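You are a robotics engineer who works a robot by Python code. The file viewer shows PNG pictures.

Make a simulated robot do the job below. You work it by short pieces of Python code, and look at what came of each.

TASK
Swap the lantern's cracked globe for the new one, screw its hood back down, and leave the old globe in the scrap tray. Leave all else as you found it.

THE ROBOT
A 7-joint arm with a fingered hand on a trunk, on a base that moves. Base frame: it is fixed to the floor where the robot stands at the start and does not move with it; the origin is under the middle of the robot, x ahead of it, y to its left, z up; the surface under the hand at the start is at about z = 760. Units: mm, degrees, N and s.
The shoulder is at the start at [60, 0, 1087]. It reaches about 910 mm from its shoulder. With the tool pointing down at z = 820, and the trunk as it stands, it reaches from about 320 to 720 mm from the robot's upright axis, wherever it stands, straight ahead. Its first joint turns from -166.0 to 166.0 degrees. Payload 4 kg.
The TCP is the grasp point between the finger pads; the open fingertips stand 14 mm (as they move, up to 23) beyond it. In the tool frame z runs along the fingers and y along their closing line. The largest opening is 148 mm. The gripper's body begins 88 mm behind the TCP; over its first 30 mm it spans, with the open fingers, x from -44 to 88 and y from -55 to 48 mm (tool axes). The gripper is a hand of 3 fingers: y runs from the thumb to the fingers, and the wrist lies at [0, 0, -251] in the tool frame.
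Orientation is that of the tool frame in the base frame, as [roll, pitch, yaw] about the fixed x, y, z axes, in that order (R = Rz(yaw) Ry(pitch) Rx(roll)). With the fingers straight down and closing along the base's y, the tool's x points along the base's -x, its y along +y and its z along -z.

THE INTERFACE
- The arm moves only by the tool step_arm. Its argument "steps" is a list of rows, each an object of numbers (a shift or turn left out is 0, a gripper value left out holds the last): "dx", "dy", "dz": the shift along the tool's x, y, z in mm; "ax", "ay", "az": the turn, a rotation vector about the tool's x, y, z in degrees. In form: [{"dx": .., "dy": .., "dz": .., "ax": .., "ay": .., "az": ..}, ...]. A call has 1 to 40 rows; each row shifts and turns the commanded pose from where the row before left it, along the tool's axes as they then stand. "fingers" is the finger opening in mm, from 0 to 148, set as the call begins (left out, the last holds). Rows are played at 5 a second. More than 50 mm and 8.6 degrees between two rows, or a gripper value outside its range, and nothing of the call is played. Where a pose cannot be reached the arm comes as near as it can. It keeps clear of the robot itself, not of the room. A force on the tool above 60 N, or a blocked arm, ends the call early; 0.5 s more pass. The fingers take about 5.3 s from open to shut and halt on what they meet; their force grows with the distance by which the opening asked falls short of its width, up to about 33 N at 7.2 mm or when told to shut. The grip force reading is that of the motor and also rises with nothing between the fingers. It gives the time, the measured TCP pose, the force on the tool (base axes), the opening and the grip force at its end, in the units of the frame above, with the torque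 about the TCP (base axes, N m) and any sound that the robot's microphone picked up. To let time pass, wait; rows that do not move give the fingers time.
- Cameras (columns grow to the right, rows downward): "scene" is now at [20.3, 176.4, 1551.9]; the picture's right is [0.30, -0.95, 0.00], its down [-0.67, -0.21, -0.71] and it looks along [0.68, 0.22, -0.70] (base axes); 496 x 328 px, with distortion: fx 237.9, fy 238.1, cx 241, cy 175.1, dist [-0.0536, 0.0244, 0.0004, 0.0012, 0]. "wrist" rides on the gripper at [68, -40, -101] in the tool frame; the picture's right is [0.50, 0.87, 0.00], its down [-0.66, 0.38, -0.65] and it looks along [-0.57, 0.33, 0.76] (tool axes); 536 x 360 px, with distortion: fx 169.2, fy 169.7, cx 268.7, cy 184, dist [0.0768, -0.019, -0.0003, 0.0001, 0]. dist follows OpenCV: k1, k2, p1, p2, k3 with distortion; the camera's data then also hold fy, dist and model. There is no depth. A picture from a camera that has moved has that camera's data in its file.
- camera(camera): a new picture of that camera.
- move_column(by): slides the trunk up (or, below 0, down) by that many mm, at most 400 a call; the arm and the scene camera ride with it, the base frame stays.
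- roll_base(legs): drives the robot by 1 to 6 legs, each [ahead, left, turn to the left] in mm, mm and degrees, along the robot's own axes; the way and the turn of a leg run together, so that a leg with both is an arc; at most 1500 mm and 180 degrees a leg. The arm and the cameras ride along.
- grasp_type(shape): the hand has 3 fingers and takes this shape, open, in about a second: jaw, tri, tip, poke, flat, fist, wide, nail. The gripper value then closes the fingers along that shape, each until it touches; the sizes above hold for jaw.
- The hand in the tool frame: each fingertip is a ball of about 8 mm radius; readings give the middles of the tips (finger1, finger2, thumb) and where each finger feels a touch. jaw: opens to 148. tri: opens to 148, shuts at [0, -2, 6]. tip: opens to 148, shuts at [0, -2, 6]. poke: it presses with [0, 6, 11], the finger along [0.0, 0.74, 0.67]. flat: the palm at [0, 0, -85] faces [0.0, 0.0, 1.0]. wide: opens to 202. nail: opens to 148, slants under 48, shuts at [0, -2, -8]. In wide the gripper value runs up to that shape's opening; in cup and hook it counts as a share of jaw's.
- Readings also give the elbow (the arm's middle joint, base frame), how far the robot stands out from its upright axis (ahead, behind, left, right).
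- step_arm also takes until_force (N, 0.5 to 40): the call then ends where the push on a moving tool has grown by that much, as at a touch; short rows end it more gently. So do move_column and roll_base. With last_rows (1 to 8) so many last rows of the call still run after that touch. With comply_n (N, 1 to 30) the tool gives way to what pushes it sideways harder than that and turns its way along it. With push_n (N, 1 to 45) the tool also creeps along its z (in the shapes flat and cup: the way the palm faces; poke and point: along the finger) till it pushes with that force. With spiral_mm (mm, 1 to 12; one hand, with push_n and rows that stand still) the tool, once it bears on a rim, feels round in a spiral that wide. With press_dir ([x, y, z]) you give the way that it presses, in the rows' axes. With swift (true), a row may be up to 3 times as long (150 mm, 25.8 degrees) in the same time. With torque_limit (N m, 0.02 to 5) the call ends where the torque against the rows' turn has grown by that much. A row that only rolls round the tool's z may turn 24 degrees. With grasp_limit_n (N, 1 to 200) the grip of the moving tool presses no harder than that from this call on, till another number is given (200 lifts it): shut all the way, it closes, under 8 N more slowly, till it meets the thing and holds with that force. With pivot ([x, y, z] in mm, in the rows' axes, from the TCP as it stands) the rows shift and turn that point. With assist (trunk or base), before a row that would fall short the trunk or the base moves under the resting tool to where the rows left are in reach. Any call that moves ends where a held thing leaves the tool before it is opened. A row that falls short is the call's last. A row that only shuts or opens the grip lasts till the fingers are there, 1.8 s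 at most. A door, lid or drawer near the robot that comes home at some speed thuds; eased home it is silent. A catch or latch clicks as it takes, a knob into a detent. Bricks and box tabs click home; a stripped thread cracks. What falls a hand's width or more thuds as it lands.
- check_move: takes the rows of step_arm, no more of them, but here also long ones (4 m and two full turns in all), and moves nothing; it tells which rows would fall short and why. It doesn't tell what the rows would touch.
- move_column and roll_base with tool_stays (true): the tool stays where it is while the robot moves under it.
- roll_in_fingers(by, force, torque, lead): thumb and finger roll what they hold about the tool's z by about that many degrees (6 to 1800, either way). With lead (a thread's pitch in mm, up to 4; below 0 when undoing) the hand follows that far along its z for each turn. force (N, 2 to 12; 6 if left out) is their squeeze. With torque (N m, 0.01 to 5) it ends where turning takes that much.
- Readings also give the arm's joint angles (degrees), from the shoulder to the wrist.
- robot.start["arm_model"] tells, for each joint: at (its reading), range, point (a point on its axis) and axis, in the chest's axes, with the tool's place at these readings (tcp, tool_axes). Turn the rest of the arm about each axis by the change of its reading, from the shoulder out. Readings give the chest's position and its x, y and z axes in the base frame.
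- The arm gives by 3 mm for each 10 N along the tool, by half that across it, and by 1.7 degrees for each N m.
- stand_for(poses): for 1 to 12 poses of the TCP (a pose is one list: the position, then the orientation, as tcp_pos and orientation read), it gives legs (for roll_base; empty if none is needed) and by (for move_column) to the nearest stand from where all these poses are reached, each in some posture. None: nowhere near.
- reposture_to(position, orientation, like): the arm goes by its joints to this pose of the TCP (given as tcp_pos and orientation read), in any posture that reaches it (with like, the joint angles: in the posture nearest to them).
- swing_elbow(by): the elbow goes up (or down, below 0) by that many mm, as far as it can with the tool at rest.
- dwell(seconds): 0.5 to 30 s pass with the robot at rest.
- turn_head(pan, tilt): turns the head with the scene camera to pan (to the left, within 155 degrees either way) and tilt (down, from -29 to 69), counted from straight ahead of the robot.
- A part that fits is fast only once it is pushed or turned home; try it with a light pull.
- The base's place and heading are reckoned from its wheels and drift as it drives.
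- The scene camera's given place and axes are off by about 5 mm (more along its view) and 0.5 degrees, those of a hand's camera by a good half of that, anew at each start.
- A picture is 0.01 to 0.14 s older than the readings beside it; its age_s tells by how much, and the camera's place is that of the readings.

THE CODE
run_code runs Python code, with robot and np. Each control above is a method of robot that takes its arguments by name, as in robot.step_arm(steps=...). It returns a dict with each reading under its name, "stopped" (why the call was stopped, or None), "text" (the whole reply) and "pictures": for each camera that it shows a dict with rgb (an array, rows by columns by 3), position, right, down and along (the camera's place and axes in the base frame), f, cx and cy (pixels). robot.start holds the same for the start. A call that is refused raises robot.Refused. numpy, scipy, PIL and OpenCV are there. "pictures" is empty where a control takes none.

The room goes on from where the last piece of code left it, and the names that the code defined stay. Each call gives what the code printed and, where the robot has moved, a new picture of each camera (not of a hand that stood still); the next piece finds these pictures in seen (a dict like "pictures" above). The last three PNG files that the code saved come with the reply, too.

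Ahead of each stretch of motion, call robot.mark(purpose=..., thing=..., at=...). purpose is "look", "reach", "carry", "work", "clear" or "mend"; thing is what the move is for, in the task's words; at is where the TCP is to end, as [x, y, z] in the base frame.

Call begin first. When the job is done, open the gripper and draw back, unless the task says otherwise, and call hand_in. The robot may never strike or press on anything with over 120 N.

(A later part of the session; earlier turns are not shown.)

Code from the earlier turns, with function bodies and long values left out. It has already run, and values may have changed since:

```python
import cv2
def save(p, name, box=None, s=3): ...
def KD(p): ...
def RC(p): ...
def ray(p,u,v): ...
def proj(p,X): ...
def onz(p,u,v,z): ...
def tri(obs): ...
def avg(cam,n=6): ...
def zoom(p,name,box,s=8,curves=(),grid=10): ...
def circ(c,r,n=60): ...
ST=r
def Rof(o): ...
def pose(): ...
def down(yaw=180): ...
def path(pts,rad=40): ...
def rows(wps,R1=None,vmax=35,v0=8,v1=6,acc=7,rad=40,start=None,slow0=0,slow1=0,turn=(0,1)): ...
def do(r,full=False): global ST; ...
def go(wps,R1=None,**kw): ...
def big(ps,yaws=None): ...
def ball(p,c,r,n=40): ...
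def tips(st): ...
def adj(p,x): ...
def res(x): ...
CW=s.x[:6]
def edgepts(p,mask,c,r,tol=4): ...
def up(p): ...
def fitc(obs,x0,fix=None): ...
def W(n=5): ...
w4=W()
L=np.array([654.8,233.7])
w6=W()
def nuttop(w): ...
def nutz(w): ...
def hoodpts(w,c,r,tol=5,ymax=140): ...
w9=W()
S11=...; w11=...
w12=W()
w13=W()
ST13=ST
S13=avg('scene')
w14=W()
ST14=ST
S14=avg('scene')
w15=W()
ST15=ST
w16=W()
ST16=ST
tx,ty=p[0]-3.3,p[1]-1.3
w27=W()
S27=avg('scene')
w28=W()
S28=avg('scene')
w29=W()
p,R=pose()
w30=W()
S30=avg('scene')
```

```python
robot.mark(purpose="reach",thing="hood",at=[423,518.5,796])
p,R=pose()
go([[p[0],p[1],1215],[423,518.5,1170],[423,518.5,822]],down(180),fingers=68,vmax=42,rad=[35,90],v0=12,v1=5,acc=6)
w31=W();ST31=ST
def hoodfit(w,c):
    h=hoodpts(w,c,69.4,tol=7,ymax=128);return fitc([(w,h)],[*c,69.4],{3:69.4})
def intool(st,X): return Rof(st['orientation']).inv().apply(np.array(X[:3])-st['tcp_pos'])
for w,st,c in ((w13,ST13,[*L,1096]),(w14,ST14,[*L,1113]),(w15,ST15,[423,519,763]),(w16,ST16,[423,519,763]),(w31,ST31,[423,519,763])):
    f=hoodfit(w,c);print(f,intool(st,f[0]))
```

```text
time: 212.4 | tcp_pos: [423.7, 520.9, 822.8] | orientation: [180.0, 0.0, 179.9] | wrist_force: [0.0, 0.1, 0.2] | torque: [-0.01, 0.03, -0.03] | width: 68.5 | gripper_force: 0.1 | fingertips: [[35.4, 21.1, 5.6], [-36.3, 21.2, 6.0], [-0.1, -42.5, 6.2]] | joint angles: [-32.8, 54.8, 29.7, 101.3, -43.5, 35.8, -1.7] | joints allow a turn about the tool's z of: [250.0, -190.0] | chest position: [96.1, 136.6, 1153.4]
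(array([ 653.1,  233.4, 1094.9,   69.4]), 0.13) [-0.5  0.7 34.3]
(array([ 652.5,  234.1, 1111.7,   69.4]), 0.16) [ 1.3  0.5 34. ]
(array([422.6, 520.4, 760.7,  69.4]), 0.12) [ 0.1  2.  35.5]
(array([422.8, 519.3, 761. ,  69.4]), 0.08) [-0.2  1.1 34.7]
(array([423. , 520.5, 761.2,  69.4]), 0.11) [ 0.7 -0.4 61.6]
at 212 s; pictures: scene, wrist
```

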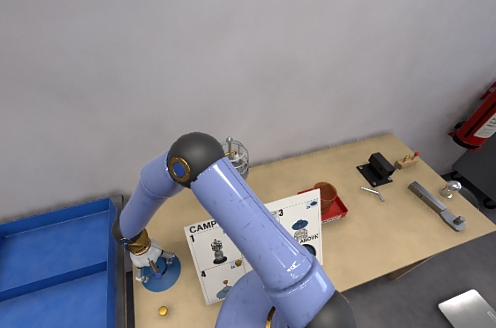

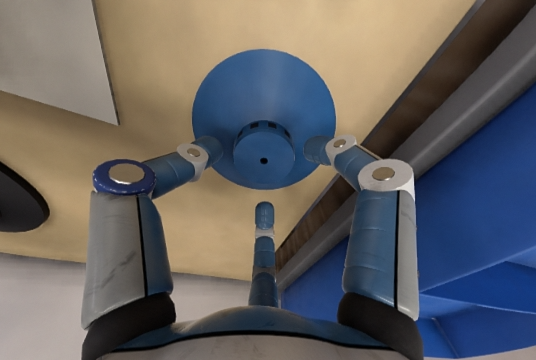

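```python
Rd=down(180).as_matrix()
Ct=np.array([[0.5,0.866,0],[-0.656,0.379,-0.653],[-0.5655,0.3265,0.757]]);u_,_,v_=np.linalg.svd(Ct);Ct=u_@v_
def rel(w):
    q=dict(w);q['position']=Rd@np.array([68.3,-39.6,-101.2]);q['right'],q['down'],q['along']=(Rd@Ct.T).T;return adj(q,CW)
np.set_printoptions(precision=2,suppress=True)
H13=hoodfit(rel(w13),[0,1,-34.5])[0]
for w in (w12,w13,w14,w15,w16): print(hoodfit(rel(w),[0,1,-34.5]))
h=hoodfit(rel(w31),[0,0,-61])[0];print(h)
d=h[:3]-H13[:3];p,R=pose();print(d)
go([p+[d[0],d[1],-10],p+d],R,vmax=9,v0=6,v1=4,rad=4,fingers=60)
do(robot.step_arm(steps=[{}],fingers=0,grasp_limit_n=16))
w32=W();ST32=ST;print(hoodfit(rel(w32),[0,1,-34.5]))
```

```text
(array([  0.73,   1.21, -34.64,  69.4 ]), 0.14)
(array([ -0.01,   0.91, -34.54,  69.4 ]), 0.12)
(array([ -0.09,   0.91, -34.5 ,  69.4 ]), 0.16)
(array([  0.16,   1.13, -35.49,  69.4 ]), 0.11)
(array([  0.29,   1.59, -35.11,  69.4 ]), 0.08)
[ -0.46  -0.78 -62.55  69.4 ]
[ -0.45  -1.69 -28.01]
time: 213.9 | tcp_pos: [420.7, 519.4, 795.4] | orientation: [180.0, -0.1, -180.0] | wrist_force: [0.5, 0.4, -0.2] | torque: [0.0, 0.01, 0.01] | width: 60.7 | gripper_force: 0.0 | fingertips: [[33.0, 19.4, 5.5], [-32.9, 18.1, 6.4], [-0.1, -38.7, 6.0]] | joint angles: [-34.7, 57.9, 27.2, 100.6, -45.2, 32.9, -0.1] | joints allow a turn about the tool's z of: [250.0, -190.0] | chest position: [96.0, 136.5, 1153.4]
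time: 215.0 | tcp_pos: [420.8, 519.4, 795.3] | orientation: [180.0, 0.0, -180.0] | wrist_force: [0.2, 0.3, 0.5] | mean force: [0.05, 0.07, 0.07] | torque: [-0.03, -0.01, -0.04] | width: 50.1 | gripper_force: 15.4 | fingertips: [[27.4, 15.5, 5.1], [-29.0, 17.0, 5.8], [0.3, -31.6, 5.4]] | touch: [[23.1, 14.0, 6.1], [-24.0, 15.1, 6.0], [-0.4, -27.1, 5.8]] | joint angles: [-34.7, 57.9, 27.2, 100.6, -45.2, 32.9, -0.1] | joints allow a turn about the tool's z of: [250.0, -190.0] | chest position: [96.1, 136.6, 1153.3]
(array([  1.12,  -0.08, -35.09,  69.4 ]), 0.13)
at 215 s; pictures: scene, wrist
```

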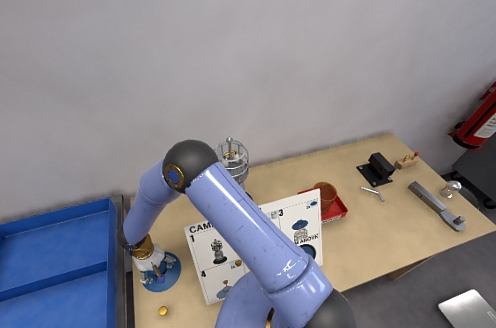

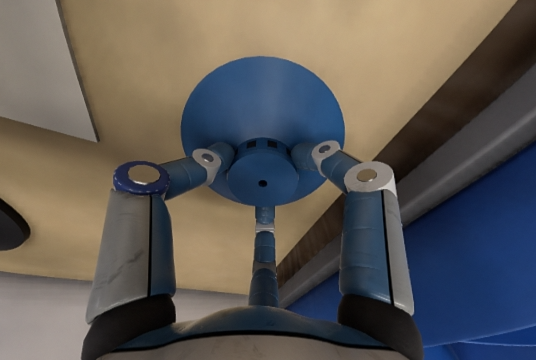

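```python
robot.mark(purpose="carry",thing="hood",at=[652.5,234,1130])
p,R=pose()
go([[p[0],p[1],1200],[652.5,234,1250],[652.5,234,1160]],down(180),vmax=38,rad=[90,35],v0=6,v1=5,acc=5)
w33=W();S33=avg('scene',8);ST33=ST
print(hoodfit(rel(w33),[0,1,-34.5]))
zoom(w33,'b.png',(170,20,360,240),5)
zoom(S33,'c.png',(200,105,260,185),10)
```

```text
time: 221.9 | tcp_pos: [655.1, 230.7, 1160.1] | orientation: [180.0, -0.1, -180.0] | wrist_force: [-0.5, 0.1, -0.1] | torque: [-0.01, 0.03, 0.03] | width: 50.5 | gripper_force: 16.1 | fingertips: [[27.4, 15.5, 5.1], [-29.3, 17.3, 5.0], [-0.4, -31.9, 4.3]] | touch: [[21.1, 14.0, 6.5], [-24.4, 15.1, 5.7], [-0.4, -27.5, 5.7]] | joint angles: [15.7, 31.6, 42.0, 74.6, -20.7, 81.4, -65.2] | joints allow a turn about the tool's z of: [260.0, -130.0] | chest position: [96.1, 136.4, 1152.9]
(array([  1.27,  -0.09, -33.99,  69.4 ]), 0.17)
at 222 s; pictures: scene, wrist, b.png, c.png
```

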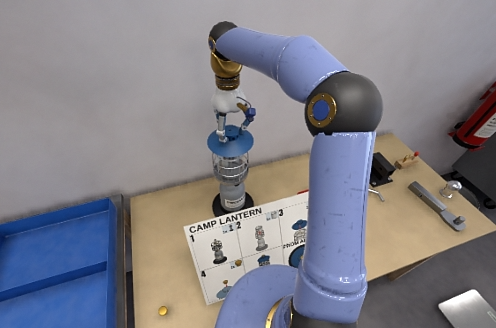

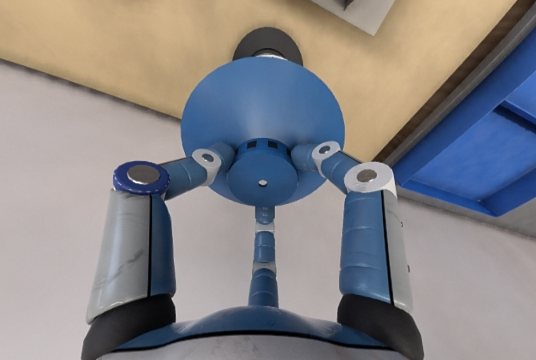

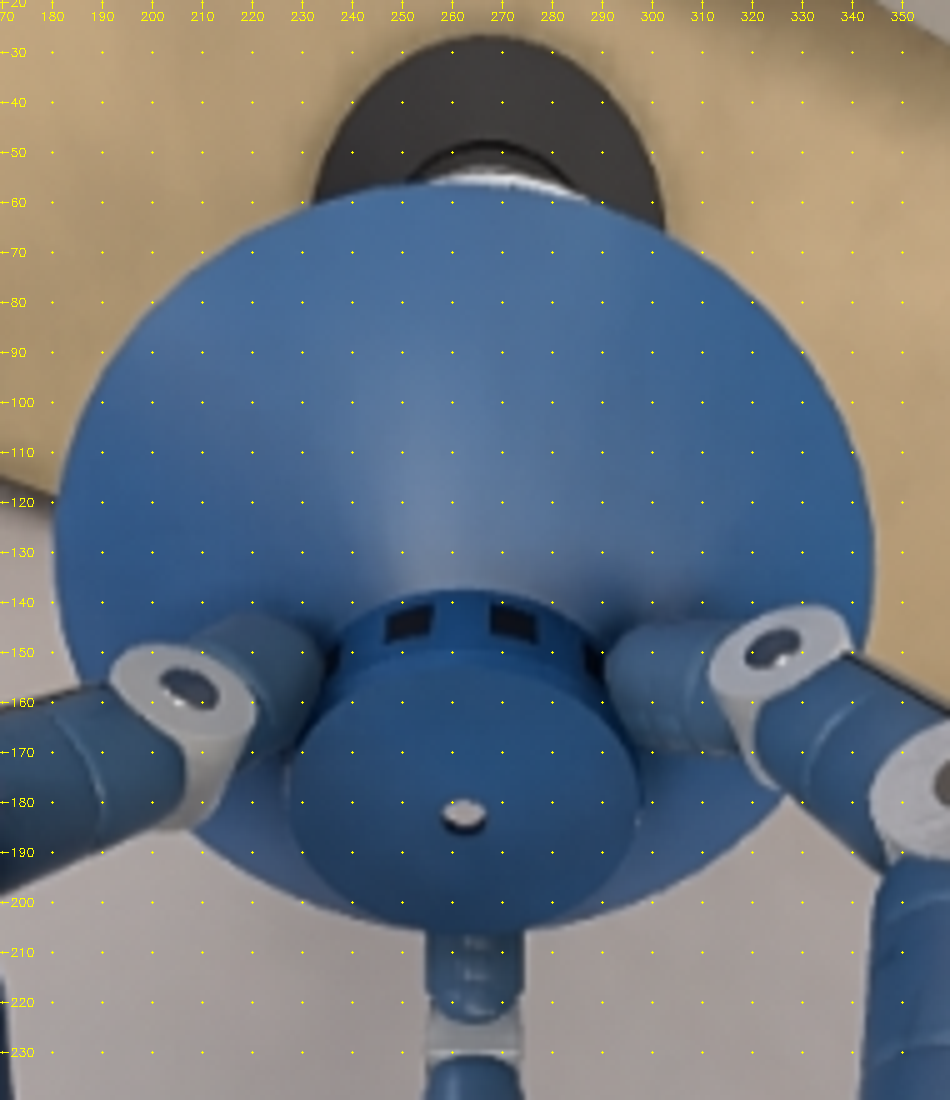

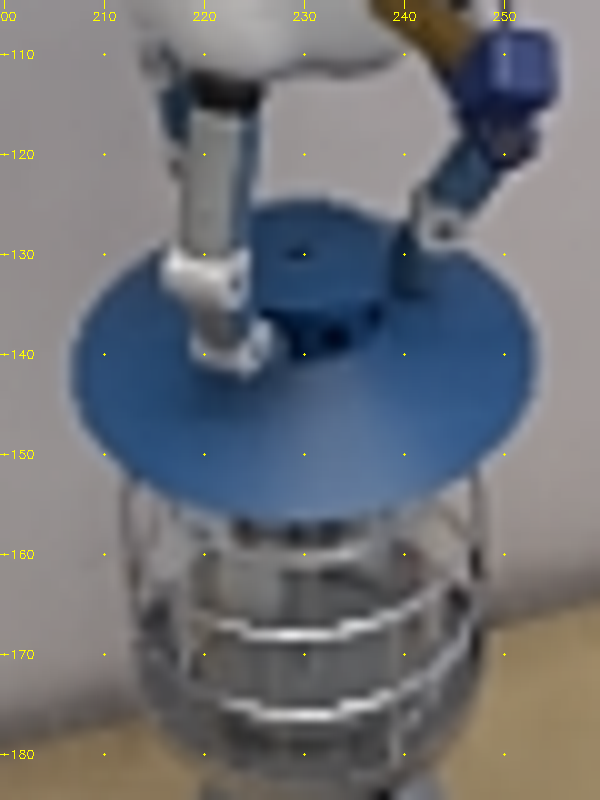

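```python
from scipy.ndimage import map_coordinates
def subedge(p,c,r,angs,feat,span=8,n=33):
    F=feat(p['rgb'].astype(float));out=[]
    for a in np.radians(angs):
        rr=np.linspace(r-span,r+span,n);X=np.c_[c[0]+rr*np.cos(a),c[1]+rr*np.sin(a),np.full(n,c[2])];uv=proj(p,X)
        f=map_coordinates(F,[uv[:,1],uv[:,0]],order=1);m=(f[:4].mean()+f[-4:].mean())/2
        k=np.nonzero((f[:-1]-m)*(f[1:]-m)<0)[0]
        if len(k)==1 and abs(f[:4].mean()-f[-4:].mean())>20:
            k=k[0];t=(m-f[k])/(f[k+1]-f[k]);out.append(uv[k]+t*(uv[k+1]-uv[k]))
    return out
blue=lambda I:I[...,2]-I[...,0]
def hoodS(S,z):
    c=np.array([664,236,z]);
    for i in range(3):
        e=subedge(S,c,71,list(range(60,285,4)),blue);f=fitc([(S,e)],[*c,71],{2:z});c=f[0][:3]
    return f,len(e)
def fixS(S):
    q=dict(S)
    for k in ('position','right','down','along'): q[k]=S14[k]
    return q
def shiftS(A,B,box):
    x0,y0,x1,y1=box;g=lambda p:cv2.cvtColor(p['rgb'],cv2.COLOR_RGB2GRAY).astype(np.float32)[y0:y1,x0:x1]
    M=np.eye(2,3,dtype=np.float32);cv2.findTransformECC(g(A),g(B),M,cv2.MOTION_TRANSLATION,(3,100,1e-6),None,1);return M[:,2]
for S,z in ((S11,1094.6),(S13,1094.7),(S14,1111.2),(S33,1126.1)): print(hoodS(fixS(S),z),shiftS(S14,S,(208,165,256,205)))
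```

```text
((array([ 658.6 ,  235.79, 1094.6 ,   70.47]), 0.06), 57) [0.02 0.  ]
((array([ 657.91,  235.57, 1094.7 ,   70.31]), 0.07), 57) [0.01 0.02]
((array([ 657.31,  236.37, 1111.2 ,   70.36]), 0.09), 57) [0. 0.]
((array([ 658.86,  232.51, 1126.1 ,   70.26]), 0.05), 57) [-0.04 -0.06]
at 222 s; pictures: none, as the robot has not moved
```

```python
do(robot.step_arm(steps=[{'dx':0.8,'dy':1.6,'dz':4},{'dx':0.7,'dy':1.6,'dz':5},{'dz':4},{'dz':3}]))
w34=W();S34=avg('scene',8);ST34=ST
hf=hoodfit(rel(w34),[0,1,-34.5]);print(hf)
print(hoodS(fixS(S34),ST['tcp_pos'][2]+hf[0][2]),shiftS(S14,S34,(208,165,256,205)))
zoom(w34,'b.png',(170,20,360,240),5)
```

```text
time: 223.0 | tcp_pos: [652.6, 234.8, 1142.5] | orientation: [180.0, -0.1, -180.0] | wrist_force: [0.7, -0.4, -1.8] | torque: [-0.01, 0.03, 0.0] | width: 50.4 | gripper_force: 15.7 | fingertips: [[27.4, 15.5, 5.1], [-29.0, 17.8, 5.8], [-0.4, -31.9, 4.3]] | touch: [[21.7, 14.2, 6.3], [-24.3, 15.0, 6.4], [0.5, -27.6, 5.3]] | joint angles: [16.5, 32.5, 43.7, 77.1, -22.1, 79.0, -63.5] | joints allow a turn about the tool's z of: [260.0, -130.0] | chest position: [96.1, 136.6, 1153.1]
(array([  1.12,  -0.02, -34.15,  69.4 ]), 0.16)
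((array([ 658.33,  237.15, 1108.35,   70.26]), 0.06), 57) [0.03 0.01]
at 223 s; pictures: scene, wrist, b.png
```

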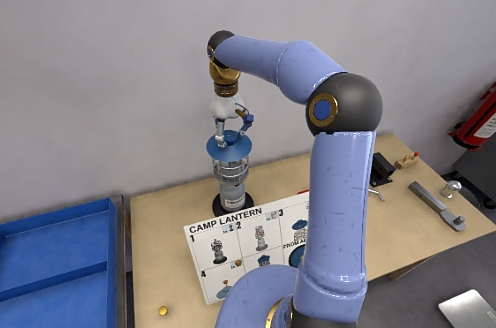

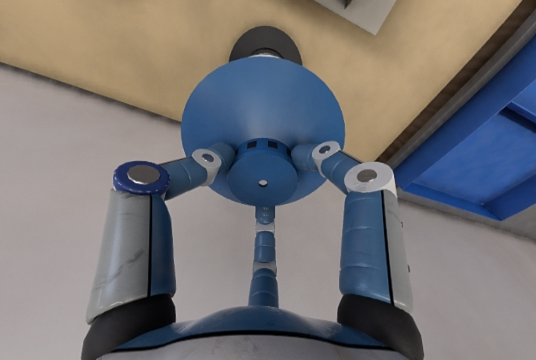

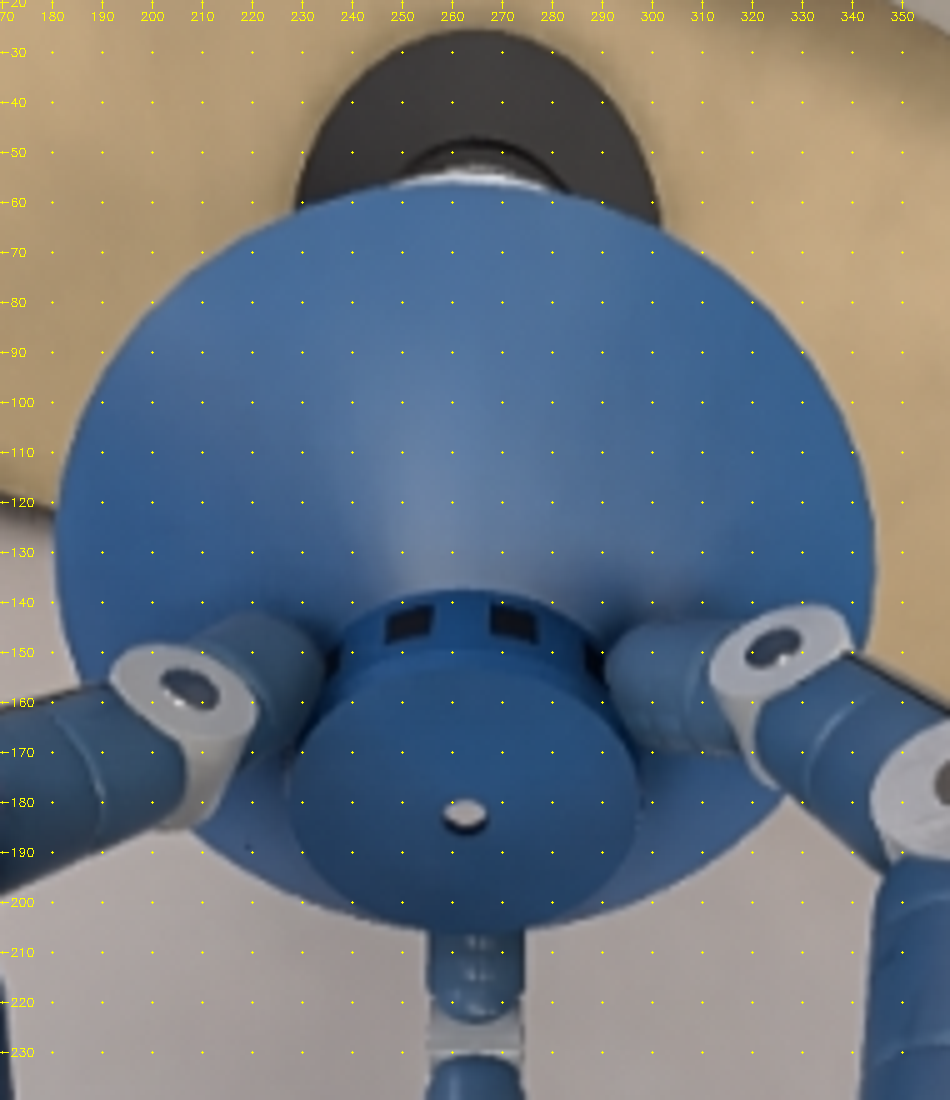

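```python
do(robot.step_arm(steps=[{'dx':0.2,'dy':-1.2,'dz':0.5}]+[{'dz':1}]*5+[{'dz':1.5}]*7,until_force=2.5))
w35=W();S35=avg('scene',8);ST35=ST
hf=hoodfit(rel(w35),[0,1,-34.5]);print(hf)
print(hoodS(fixS(S35),ST['tcp_pos'][2]+hf[0][2]),shiftS(S14,S35,(208,165,256,205)))
zoom(w35,'b.png',(243,165,283,200),20,grid=5)
```

```text
time: 226.5 | tcp_pos: [655.1, 233.7, 1128.6] | orientation: [180.0, 0.0, -180.0] | wrist_force: [-1.0, -1.1, 1.2] | torque: [0.03, 0.0, 0.0] | width: 50.4 | gripper_force: 16.2 | fingertips: [[27.4, 15.5, 5.1], [-28.9, 17.9, 4.1], [-0.4, -31.9, 4.3]] | touch: [[21.9, 13.0, 5.6], [-24.0, 14.7, 5.9], [-0.6, -26.2, 5.5]] | joint angles: [16.8, 32.9, 43.2, 79.1, -22.3, 76.7, -63.3] | joints allow a turn about the tool's z of: [260.0, -130.0] | chest position: [96.0, 136.4, 1153.2] | stopped in row 13: the force on the tool changed by as much as was asked; the commanded pose now lies on the row's line, as far along as the tool got
(array([  1.23,   0.08, -34.  ,  69.4 ]), 0.17)
((array([ 658.26,  235.34, 1094.6 ,   70.35]), 0.06), 57) [-0.01  0.05]
at 226 s; pictures: scene, wrist, b.png
```

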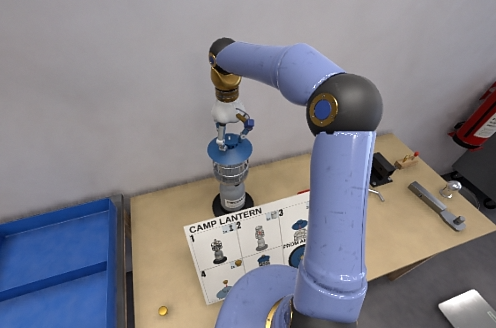

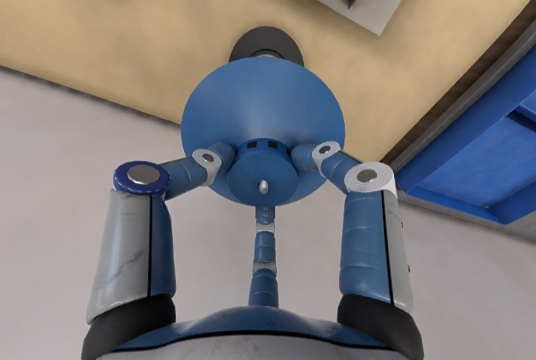

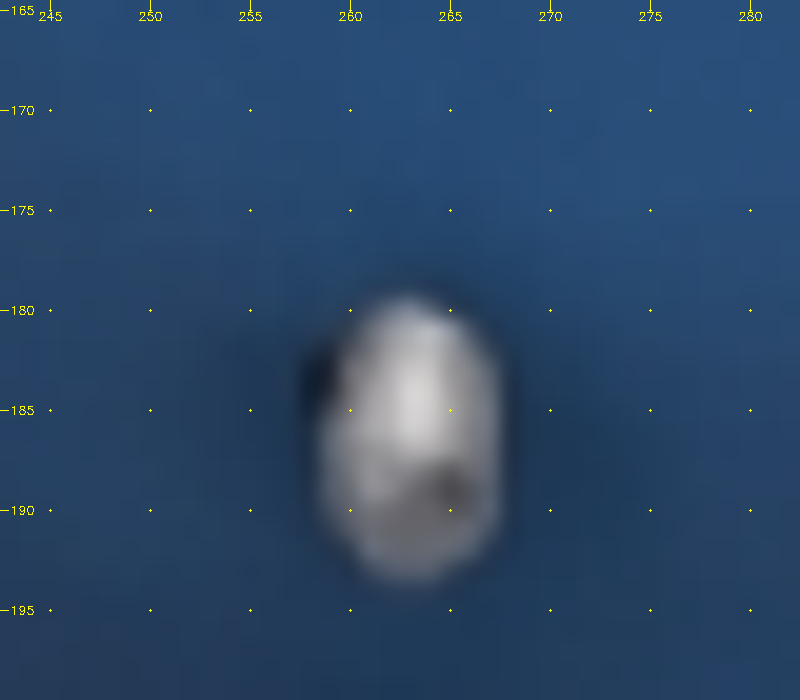

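```python
robot.mark(purpose="clear",thing="hood",at=[655,234,1190])
do(robot.step_arm(steps=[{}],fingers=64))
w36=W();ST36=ST;S36=avg('scene',8)
p,R=pose()
if ST['width']>58:
    go([[p[0],p[1],1162]],R,vmax=14,v0=6,v1=12)
    w37=W();ST37=ST;S37=avg('scene',8)
    robot.mark(purpose="reach",thing="hood nut",at=[291,499.6,783])
    go([[p[0],p[1],1215],[291,499.6,1150],[291,499.6,812]],down(180),fingers=42,vmax=42,rad=[35,100],v0=12,v1=5,acc=6)
    w38=W();ST38=ST
    zoom(w38,'b.png',(225,115,305,195),10,[circ([291,500,782],12.7)],grid=5)
    zoom(w37,'a.png',(225,115,305,195),10,grid=5)
```

```text
time: 227.6 | tcp_pos: [655.1, 233.6, 1128.4] | orientation: [180.0, -0.1, -180.0] | wrist_force: [1.3, -1.4, -0.1] | mean force: [0.02, 0.05, 0.51] | torque: [0.02, -0.01, 0.01] | width: 64.1 | gripper_force: 0.1 | fingertips: [[33.7, 20.2, 6.1], [-34.8, 21.3, 6.2], [-0.2, -40.1, 5.7]] | joint angles: [16.8, 32.9, 43.2, 79.2, -22.3, 76.7, -63.3] | joints allow a turn about the tool's z of: [260.0, -130.0] | chest position: [96.1, 136.4, 1153.1]
time: 228.9 | tcp_pos: [652.9, 232.0, 1161.7] | orientation: [180.0, 0.0, 179.9] | wrist_force: [0.3, 0.1, 0.1] | torque: [0.0, -0.06, -0.02] | width: 64.3 | gripper_force: 0.1 | fingertips: [[33.7, 20.2, 6.1], [-34.8, 21.3, 6.2], [-0.2, -40.1, 5.7]] | joint angles: [16.3, 31.8, 43.5, 74.5, -21.4, 81.9, -64.4] | joints allow a turn about the tool's z of: [250.0, -130.0] | chest position: [96.0, 136.3, 1153.1]
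time: 234.9 | tcp_pos: [290.1, 501.3, 812.4] | orientation: [180.0, -0.1, 179.9] | wrist_force: [0.3, -0.4, 0.7] | torque: [0.0, 0.02, 0.0] | width: 41.9 | gripper_force: 0.1 | fingertips: [[23.9, 13.1, 6.0], [-24.0, 14.1, 6.1], [-0.3, -28.5, 6.2]] | joint angles: [-47.4, 48.8, 26.3, 118.9, -53.1, 24.6, 25.7] | joints allow a turn about the tool's z of: [250.0, -210.0] | chest position: [95.9, 136.6, 1153.1]
at 235 s; pictures: scene, wrist, b.png, a.png
```

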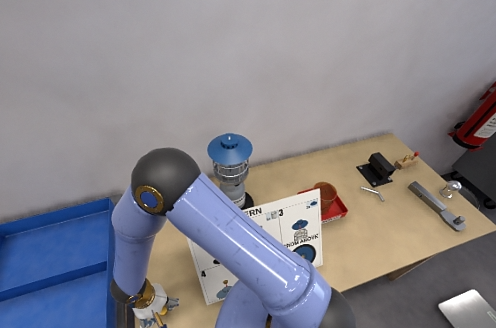

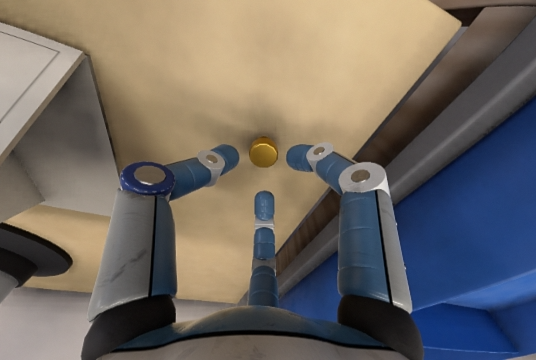

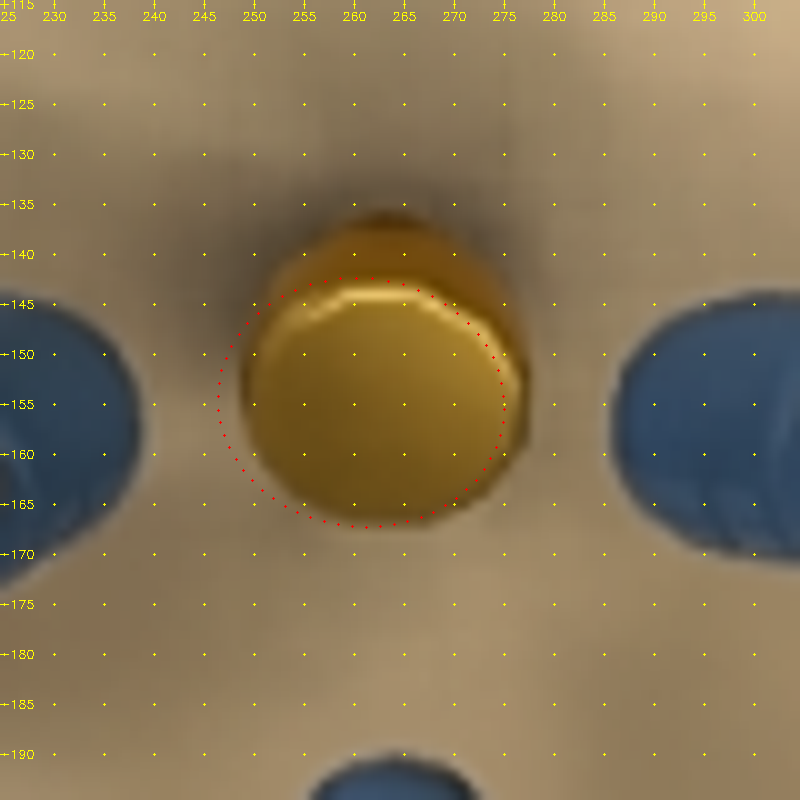

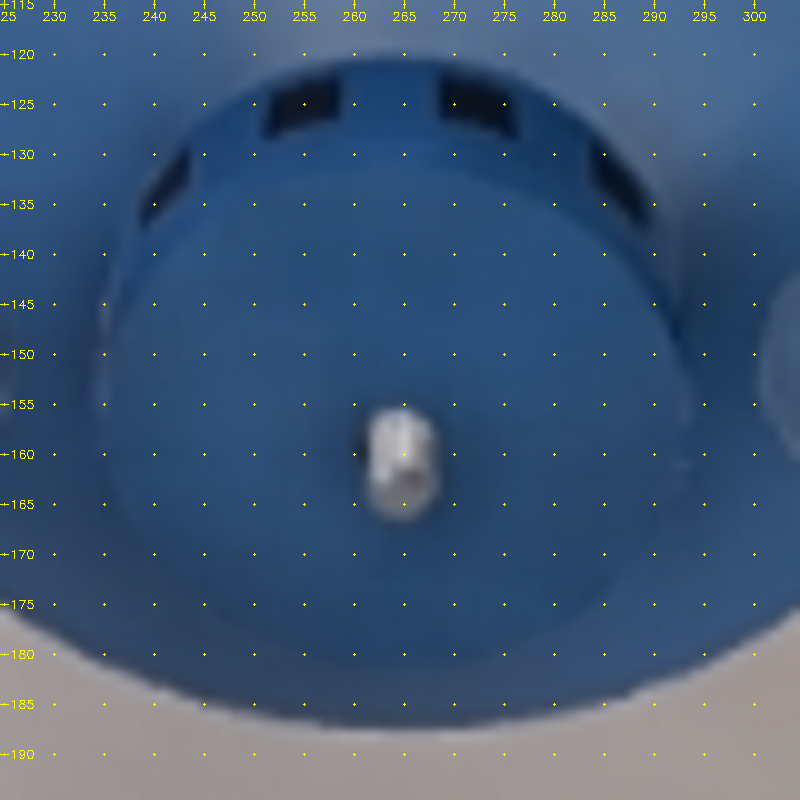

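```python
p,R=pose()
go([[p[0]+.3,p[1]+.2,782.6]],R,vmax=9,v0=6,v1=4,fingers=34)
w39=W();zoom(w39,'a.png',(225,135,305,205),9,grid=5);print(nuttop(w39) if 0 else '')
do(robot.step_arm(steps=[{}],fingers=0,grasp_limit_n=9))
w40=W();ST40=ST;zoom(w40,'b.png',(225,135,305,205),9,grid=5)
```

```text
time: 236.3 | tcp_pos: [290.8, 502.1, 783.9] | orientation: [180.0, 0.0, -180.0] | wrist_force: [-0.1, 1.2, 1.4] | torque: [-0.06, 0.01, -0.02] | width: 34.0 | gripper_force: 0.0 | fingertips: [[21.7, 12.9, 6.8], [-22.9, 12.4, 6.3], [0.1, -25.1, 5.6]] | joint angles: [-50.7, 53.0, 22.1, 116.9, -56.0, 21.1, 28.3] | joints allow a turn about the tool's z of: [250.0, -210.0] | chest position: [96.0, 136.5, 1153.1]

time: 237.6 | tcp_pos: [290.8, 502.1, 783.8] | orientation: [180.0, 0.0, -180.0] | wrist_force: [0.6, 0.3, 0.0] | mean force: [-0.04, 0.15, 0.18] | torque: [0.03, -0.01, -0.03] | width: 22.0 | gripper_force: 6.0 | fingertips: [[16.6, 10.2, 6.2], [-16.4, 8.9, 6.1], [0.6, -19.2, 5.9]] | touch: [[10.8, 7.0, 7.4], [-11.4, 6.3, 6.3], [-0.7, -14.0, 6.1]] | joint angles: [-50.8, 53.0, 22.0, 116.9, -56.0, 21.1, 28.4] | joints allow a turn about the tool's z of: [250.0, -210.0] | chest position: [96.0, 136.6, 1153.1]
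at 238 s; pictures: scene, wrist, a.png, b.png
```

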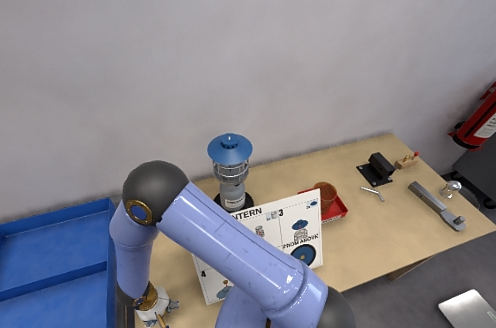

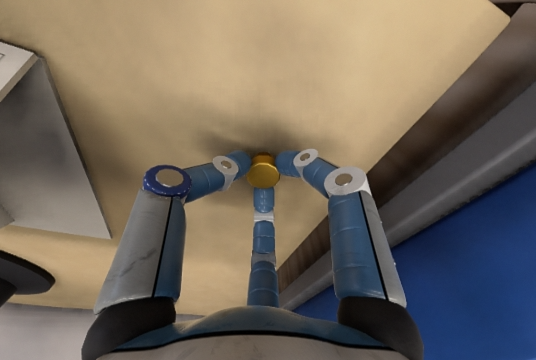

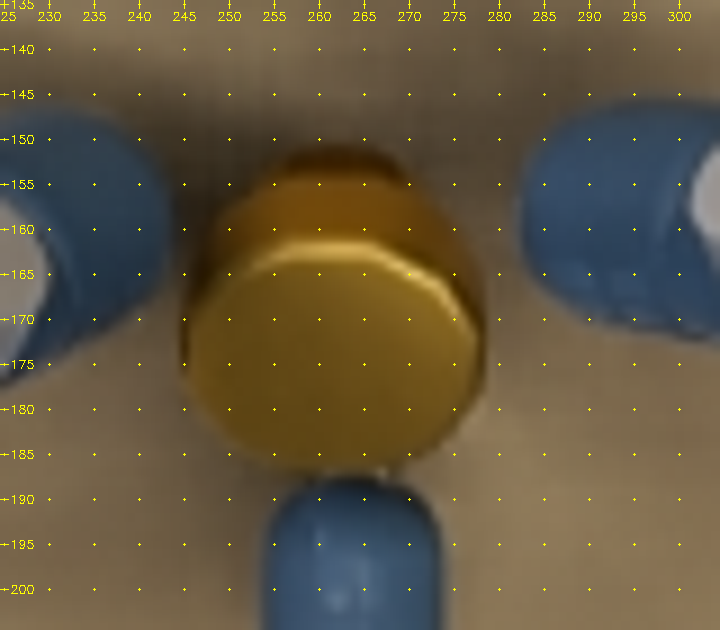

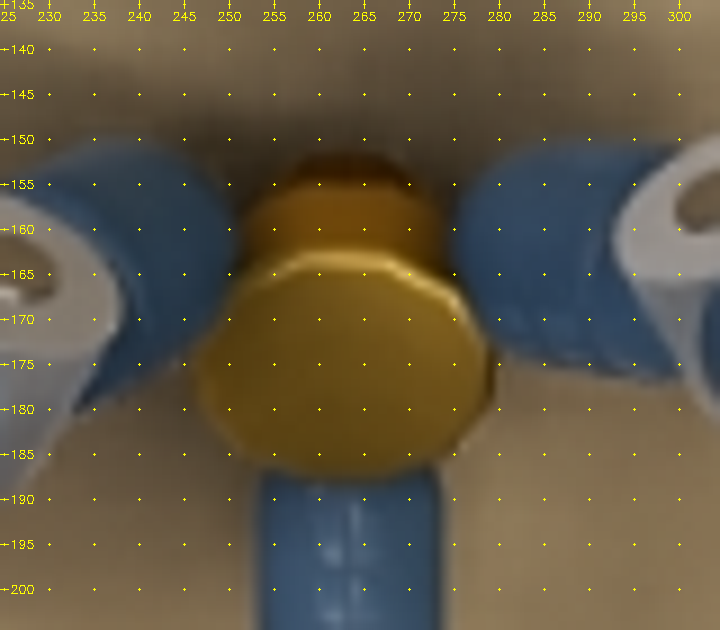

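```python
robot.mark(purpose="carry",thing="hood nut",at=[654,234,1160])
p,R=pose()
go([[p[0],p[1],1160],[653,235,1245],[653,235,1188]],down(180),vmax=40,rad=[100,40],v0=6,v1=4,acc=5)
w41=W();ST41=ST;S41=avg('scene',8)
zoom(w41,'b.png',(225,105,305,205),10,grid=5)
zoom(S41,'c.png',(205,105,255,165),15,grid=5)
```

```text
time: 244.8 | tcp_pos: [653.2, 233.8, 1186.3] | orientation: [180.0, 0.0, 179.9] | wrist_force: [-0.1, -0.1, -0.4] | torque: [-0.03, 0.01, 0.0] | width: 21.8 | gripper_force: 6.2 | fingertips: [[16.2, 9.2, 6.9], [-16.4, 8.9, 6.1], [0.6, -19.2, 5.9]] | touch: [[10.8, 5.7, 6.8], [-11.0, 6.5, 5.5], [1.4, -14.3, 5.8]] | joint angles: [15.5, 31.6, 43.8, 70.4, -21.2, 86.0, -64.9] | joints allow a turn about the tool's z of: [250.0, -120.0] | chest position: [96.1, 136.4, 1153.5]
at 245 s; pictures: scene, wrist, b.png, c.png
```

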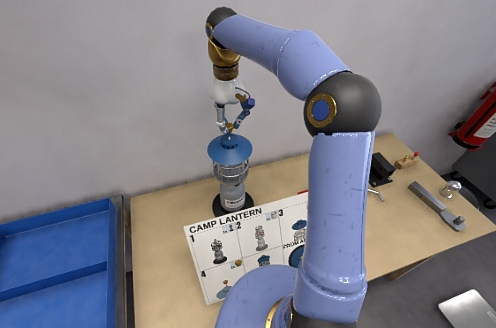

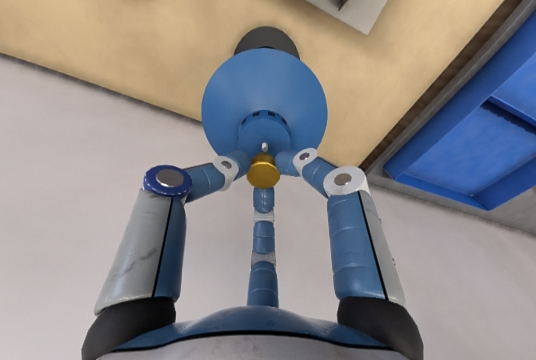

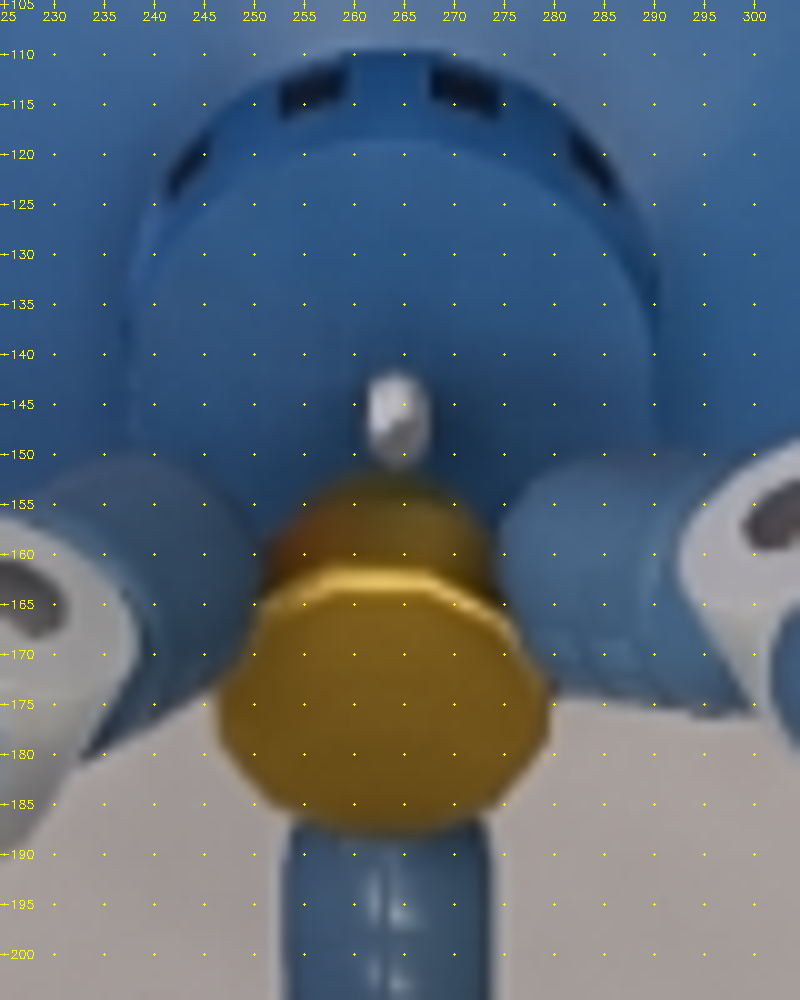

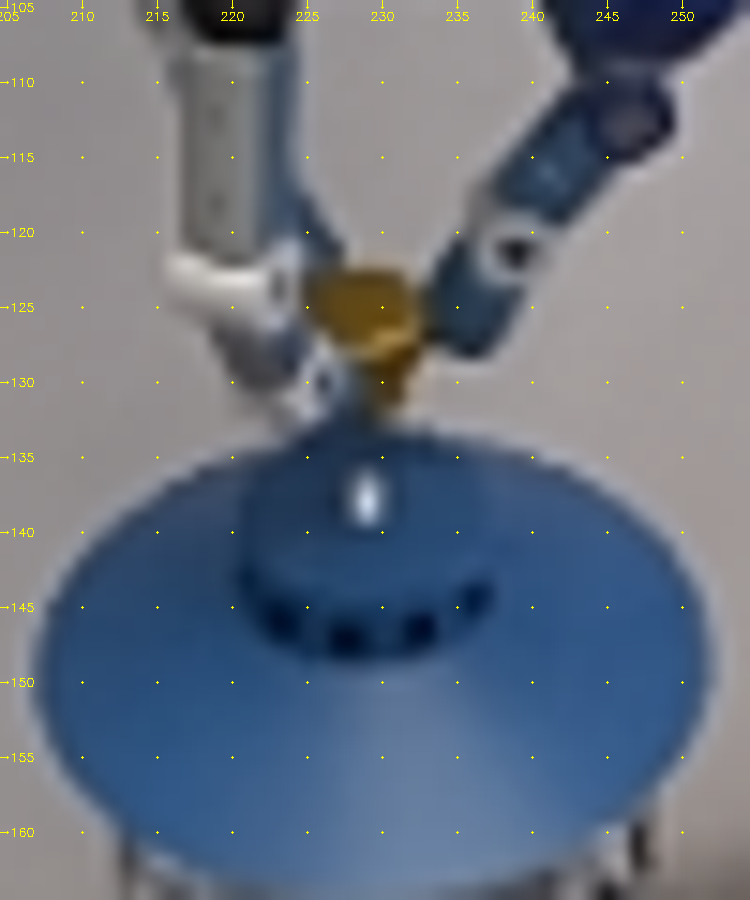

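```python
gold=lambda I:I[...,0]-I[...,2]
def nutfit(w,z,c0=(0,0)):
    q=rel(w);c=np.array([*c0,z])
    for i in range(3):
        e=subedge(q,c,12.7,list(range(-60,125,6)),gold,span=3);f=fitc([(q,e)],[*c,12.7],{2:z,3:12.7});c=f[0][:3]
    return f,fitc([(q,e)],[*c,12.7],{3:12.7})[0]
for w,z in ((w4,-57),(w6,-65),(w37,-67),(w41,-92)): print('hood',hoodfit(rel(w),[0,0,z]))
for w,z in ((w4,2),(w6,-3),(w40,-2),(w41,-2),(w9,-1)): print('nut',nutfit(w,z))
h41=hoodfit(rel(w41),[0,0,-92])[0];h37=hoodfit(rel(w37),[0,0,-67])[0];h11=hoodfit(rel(w11),[0,0,-67])[0];h35=hoodfit(rel(w35),[0,0,-34])[0]
for dz in (46,47,48):
    print(dz,onz(rel(w41),264.4,149,h41[2]+dz),onz(rel(w41),264.4,149,h41[2]+dz)-h41[:3],onz(rel(w37),264.7,163.8,h37[2]+dz)-h37[:3],onz(rel(w11),265.4,160.7,h11[2]+dz)-h11[:3],onz(rel(w35),263,190.5,h35[2]+dz)-h35[:3])
```

```text
hood (array([ -3.27,  -2.3 , -55.59,  69.4 ]), 0.79)
hood (array([  0.23,   0.44, -64.61,  69.4 ]), 1.32)
hood (array([  1.57,   0.66, -66.9 ,  69.4 ]), 0.15)
hood (array([  1.04,  -0.43, -90.29,  69.4 ]), 0.14)
nut ((array([-1.98, -1.22,  2.  , 12.7 ]), 0.26), array([-4.36, -2.43,  4.74, 12.7 ]))
nut ((array([-0.79,  0.18, -3.  , 12.7 ]), 0.21), array([-1.97, -0.44, -1.6 , 12.7 ]))
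nut ((array([-0.38, -1.  , -2.  , 12.7 ]), 0.18), array([ 0.34, -0.63, -2.85, 12.7 ]))
nut ((array([-0.48, -0.69, -2.  , 12.7 ]), 0.13), array([ 0.26, -0.31, -2.87, 12.7 ]))
nut ((array([-0.97,  1.13, -1.  , 12.7 ]), 0.21), array([-0.79,  1.23, -1.22, 12.7 ]))
46 [  0.53   0.46 -44.29] [-0.51  0.9  46.  ] [-0.64  0.83 46.  ] [-0.42 -0.1  46.  ] [ 0.09  0.95 46.  ]
47 [  0.03   0.21 -43.29] [-1.01  0.64 47.  ] [-1.25  0.51 47.  ] [-1.  -0.4 47. ] [-0.74  0.53 47.  ]
48 [ -0.48  -0.04 -42.29] [-1.52  0.39 48.  ] [-1.85  0.2  48.  ] [-1.58 -0.71 48.  ] [-1.58  0.1  48.  ]
at 245 s; pictures: none, as the robot has not moved
```

```python
do(robot.step_arm(steps=[{'dx':-0.3,'dy':0.7,'dz':5},{'dz':5},{'dz':4},{'dz':2}]))
w42=W();ST42=ST
def state(w,z):
    h=hoodfit(rel(w),[0,0,z])[0];n=nutfit(w,-2.5);print('hood',h,'stud',h[:3]+[-.6,.8,46.3],'nut',n[0][0],n[1]);return h,n
state(w42,-74);
```

```text
time: 245.9 | tcp_pos: [652.9, 234.4, 1170.8] | orientation: [180.0, -0.1, -180.0] | wrist_force: [-0.1, 0.7, -0.1] | torque: [-0.02, 0.03, -0.01] | width: 21.7 | gripper_force: 7.0 | fingertips: [[16.2, 9.2, 6.9], [-16.1, 8.9, 5.0], [0.6, -19.2, 5.9]] | touch: [[11.1, 6.4, 7.0], [-11.2, 4.9, 6.1], [1.3, -13.9, 6.2]] | joint angles: [15.7, 31.9, 43.5, 72.9, -21.4, 83.4, -64.4] | joints allow a turn about the tool's z of: [250.0, -130.0] | chest position: [96.1, 136.5, 1153.5]
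hood [  1.09  -1.65 -74.61  69.4 ] stud [  0.49  -0.85 -28.31] nut [-0.07 -0.48 -2.5  12.7 ] [ 0.3  -0.29 -2.94 12.7 ]
at 246 s; pictures: scene, wrist
```

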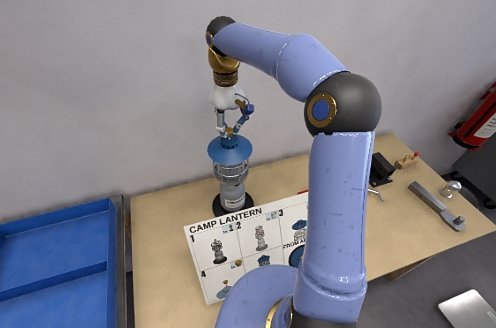

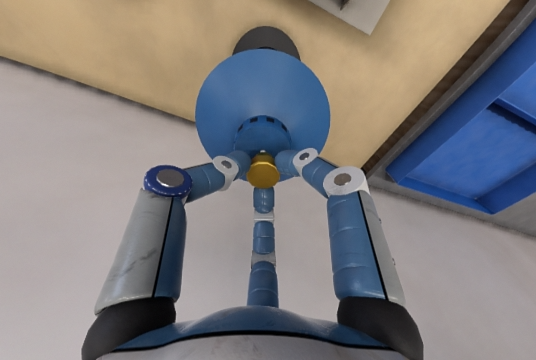

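```python
do(robot.step_arm(steps=[{'dx':-0.2,'dy':-0.2,'dz':1.2}]+[{'dz':1.2}]*11,until_force=2.0))
w43=W();ST43=ST;S43=avg('scene',8)
state(w43,ST['tcp_pos'][2]*-1+1096)
zoom(w43,'b.png',(225,105,305,205),10,grid=5)
zoom(S43,'c.png',(205,105,255,165),15,grid=5)
```

```text
time: 248.3 | tcp_pos: [654.4, 235.1, 1160.6] | orientation: [180.0, 0.0, 179.9] | wrist_force: [2.6, -0.2, -1.5] | torque: [-0.01, -0.01, 0.02] | width: 21.8 | gripper_force: 6.9 | fingertips: [[15.5, 8.5, 6.3], [-15.8, 9.2, 6.4], [0.6, -19.2, 5.9]] | touch: [[11.1, 5.6, 6.9], [-10.9, 5.3, 5.6], [-0.1, -14.3, 6.1]] | joint angles: [16.0, 31.9, 43.4, 74.7, -21.4, 81.6, -64.2] | joints allow a turn about the tool's z of: [260.0, -130.0] | chest position: [96.5, 136.4, 1153.5] | stopped in row 9: the force on the tool changed by as much as was asked; the commanded pose now lies on the row's line, as far along as the tool got
hood [  0.9   -1.16 -65.22  69.4 ] stud [  0.3   -0.36 -18.92] nut [ 0.35 -0.43 -2.5  12.7 ] [-0.73 -0.98 -1.24 12.7 ]
at 248 s; pictures: scene, wrist, b.png, c.png
```

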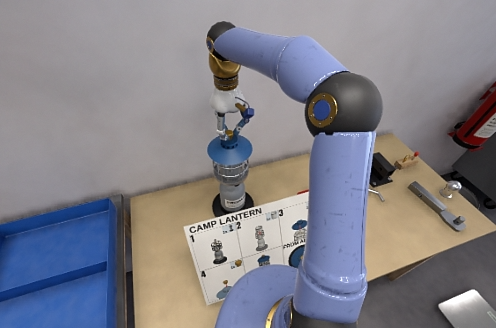

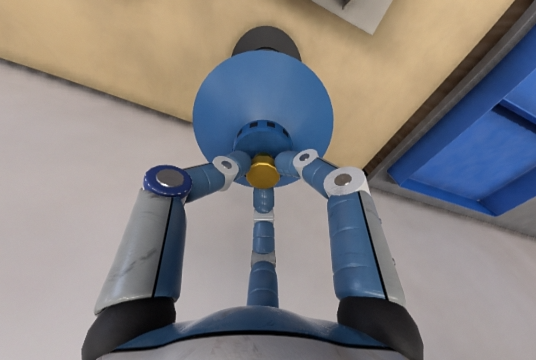

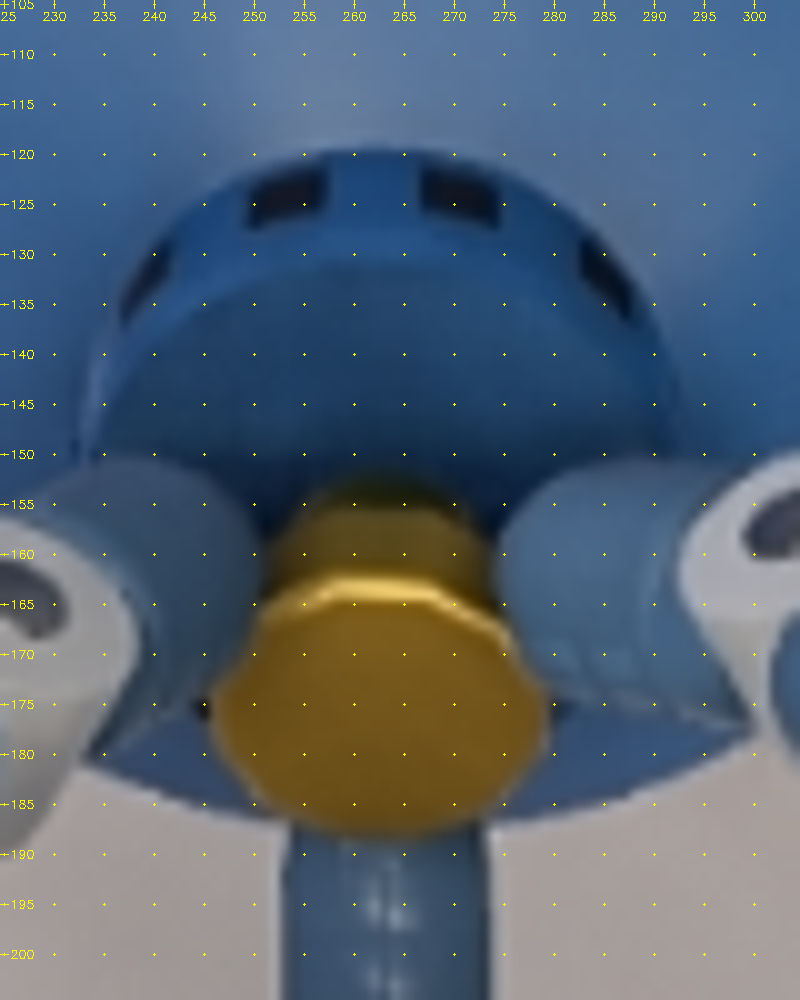

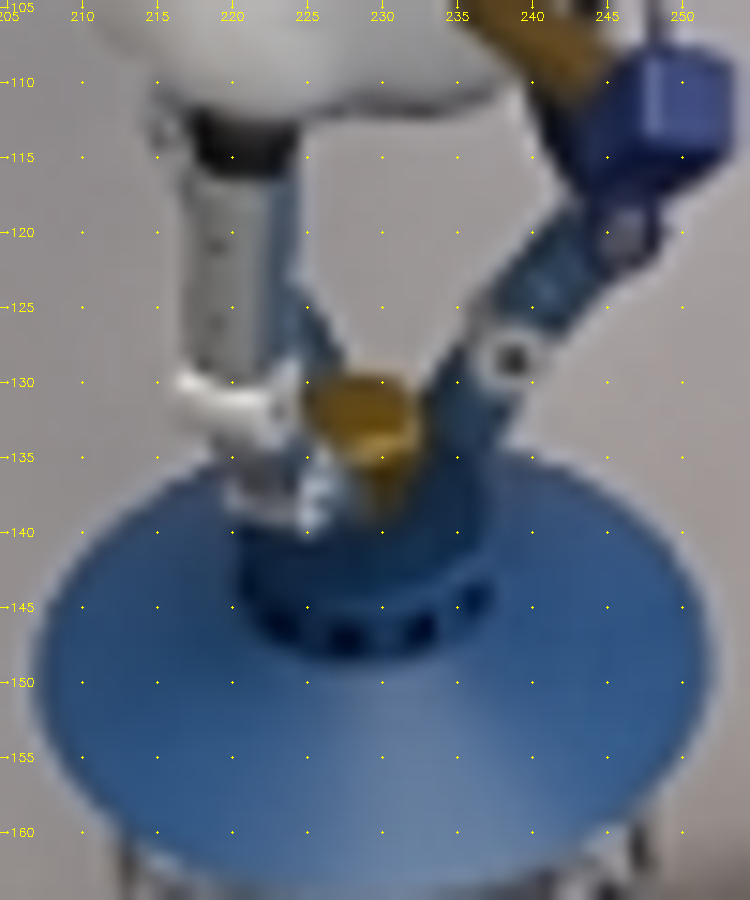

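```python
robot.mark(purpose="work",thing="hood nut",at=[654.4,235,1156])
do(robot.roll_in_fingers(by=1080,lead=1,force=6,torque=0.15),True)
w44=W();ST44=ST;S44=avg('scene',8)
state(w44,ST['tcp_pos'][2]*-1+1096)
zoom(w44,'b.png',(225,105,305,205),10,grid=5)
zoom(S44,'c.png',(200,105,260,225),8)
```

```text
time: 300.1
tcp_pos: [654.2, 233.6, 1157.5]
orientation: [-178.9, 0.5, -1.2]
wrist_force: [-0.2, 0.6, -0.6]
mean force: [0.06, -0.23, -0.66]
torque: [-0.03, -0.02, 0.0]
width: 30.2
gripper_force: 0.0
shape: tip
fingertips: [[20.0, 12.3, 6.0], [-19.2, 11.2, 5.6], [0.6, -23.2, 6.2]]
joint angles: [-16.8, 27.1, -9.3, 74.7, 5.5, 78.9, 98.5]
elbow: [335.9, 183.0, 1437.7]
trunk travel left (down, up): [-588.0, 2.0]
robot x, y, heading: [95.3, 134.2, 0.1]
stands out: [654.0, 354.0, 326.0, 312.0]
chest position: [96.1, 136.5, 1153.5]
chest axes: [[1.0, -0.0024, -0.0001], [0.0024, 1.0, -0.0001], [0.0001, 0.0001, 1.0]]
head pan, tilt: [-8.0, 50.0]
fingers rolled: 1080.0
strokes: 7
hood [ -1.08   1.25 -61.26  69.4 ] stud [ -1.68   2.05 -14.96] nut [ 0.8   0.61 -2.5  12.7 ] [ 1.46  0.95 -3.26 12.7 ]
at 300 s; pictures: scene, wrist, b.png, c.png
```

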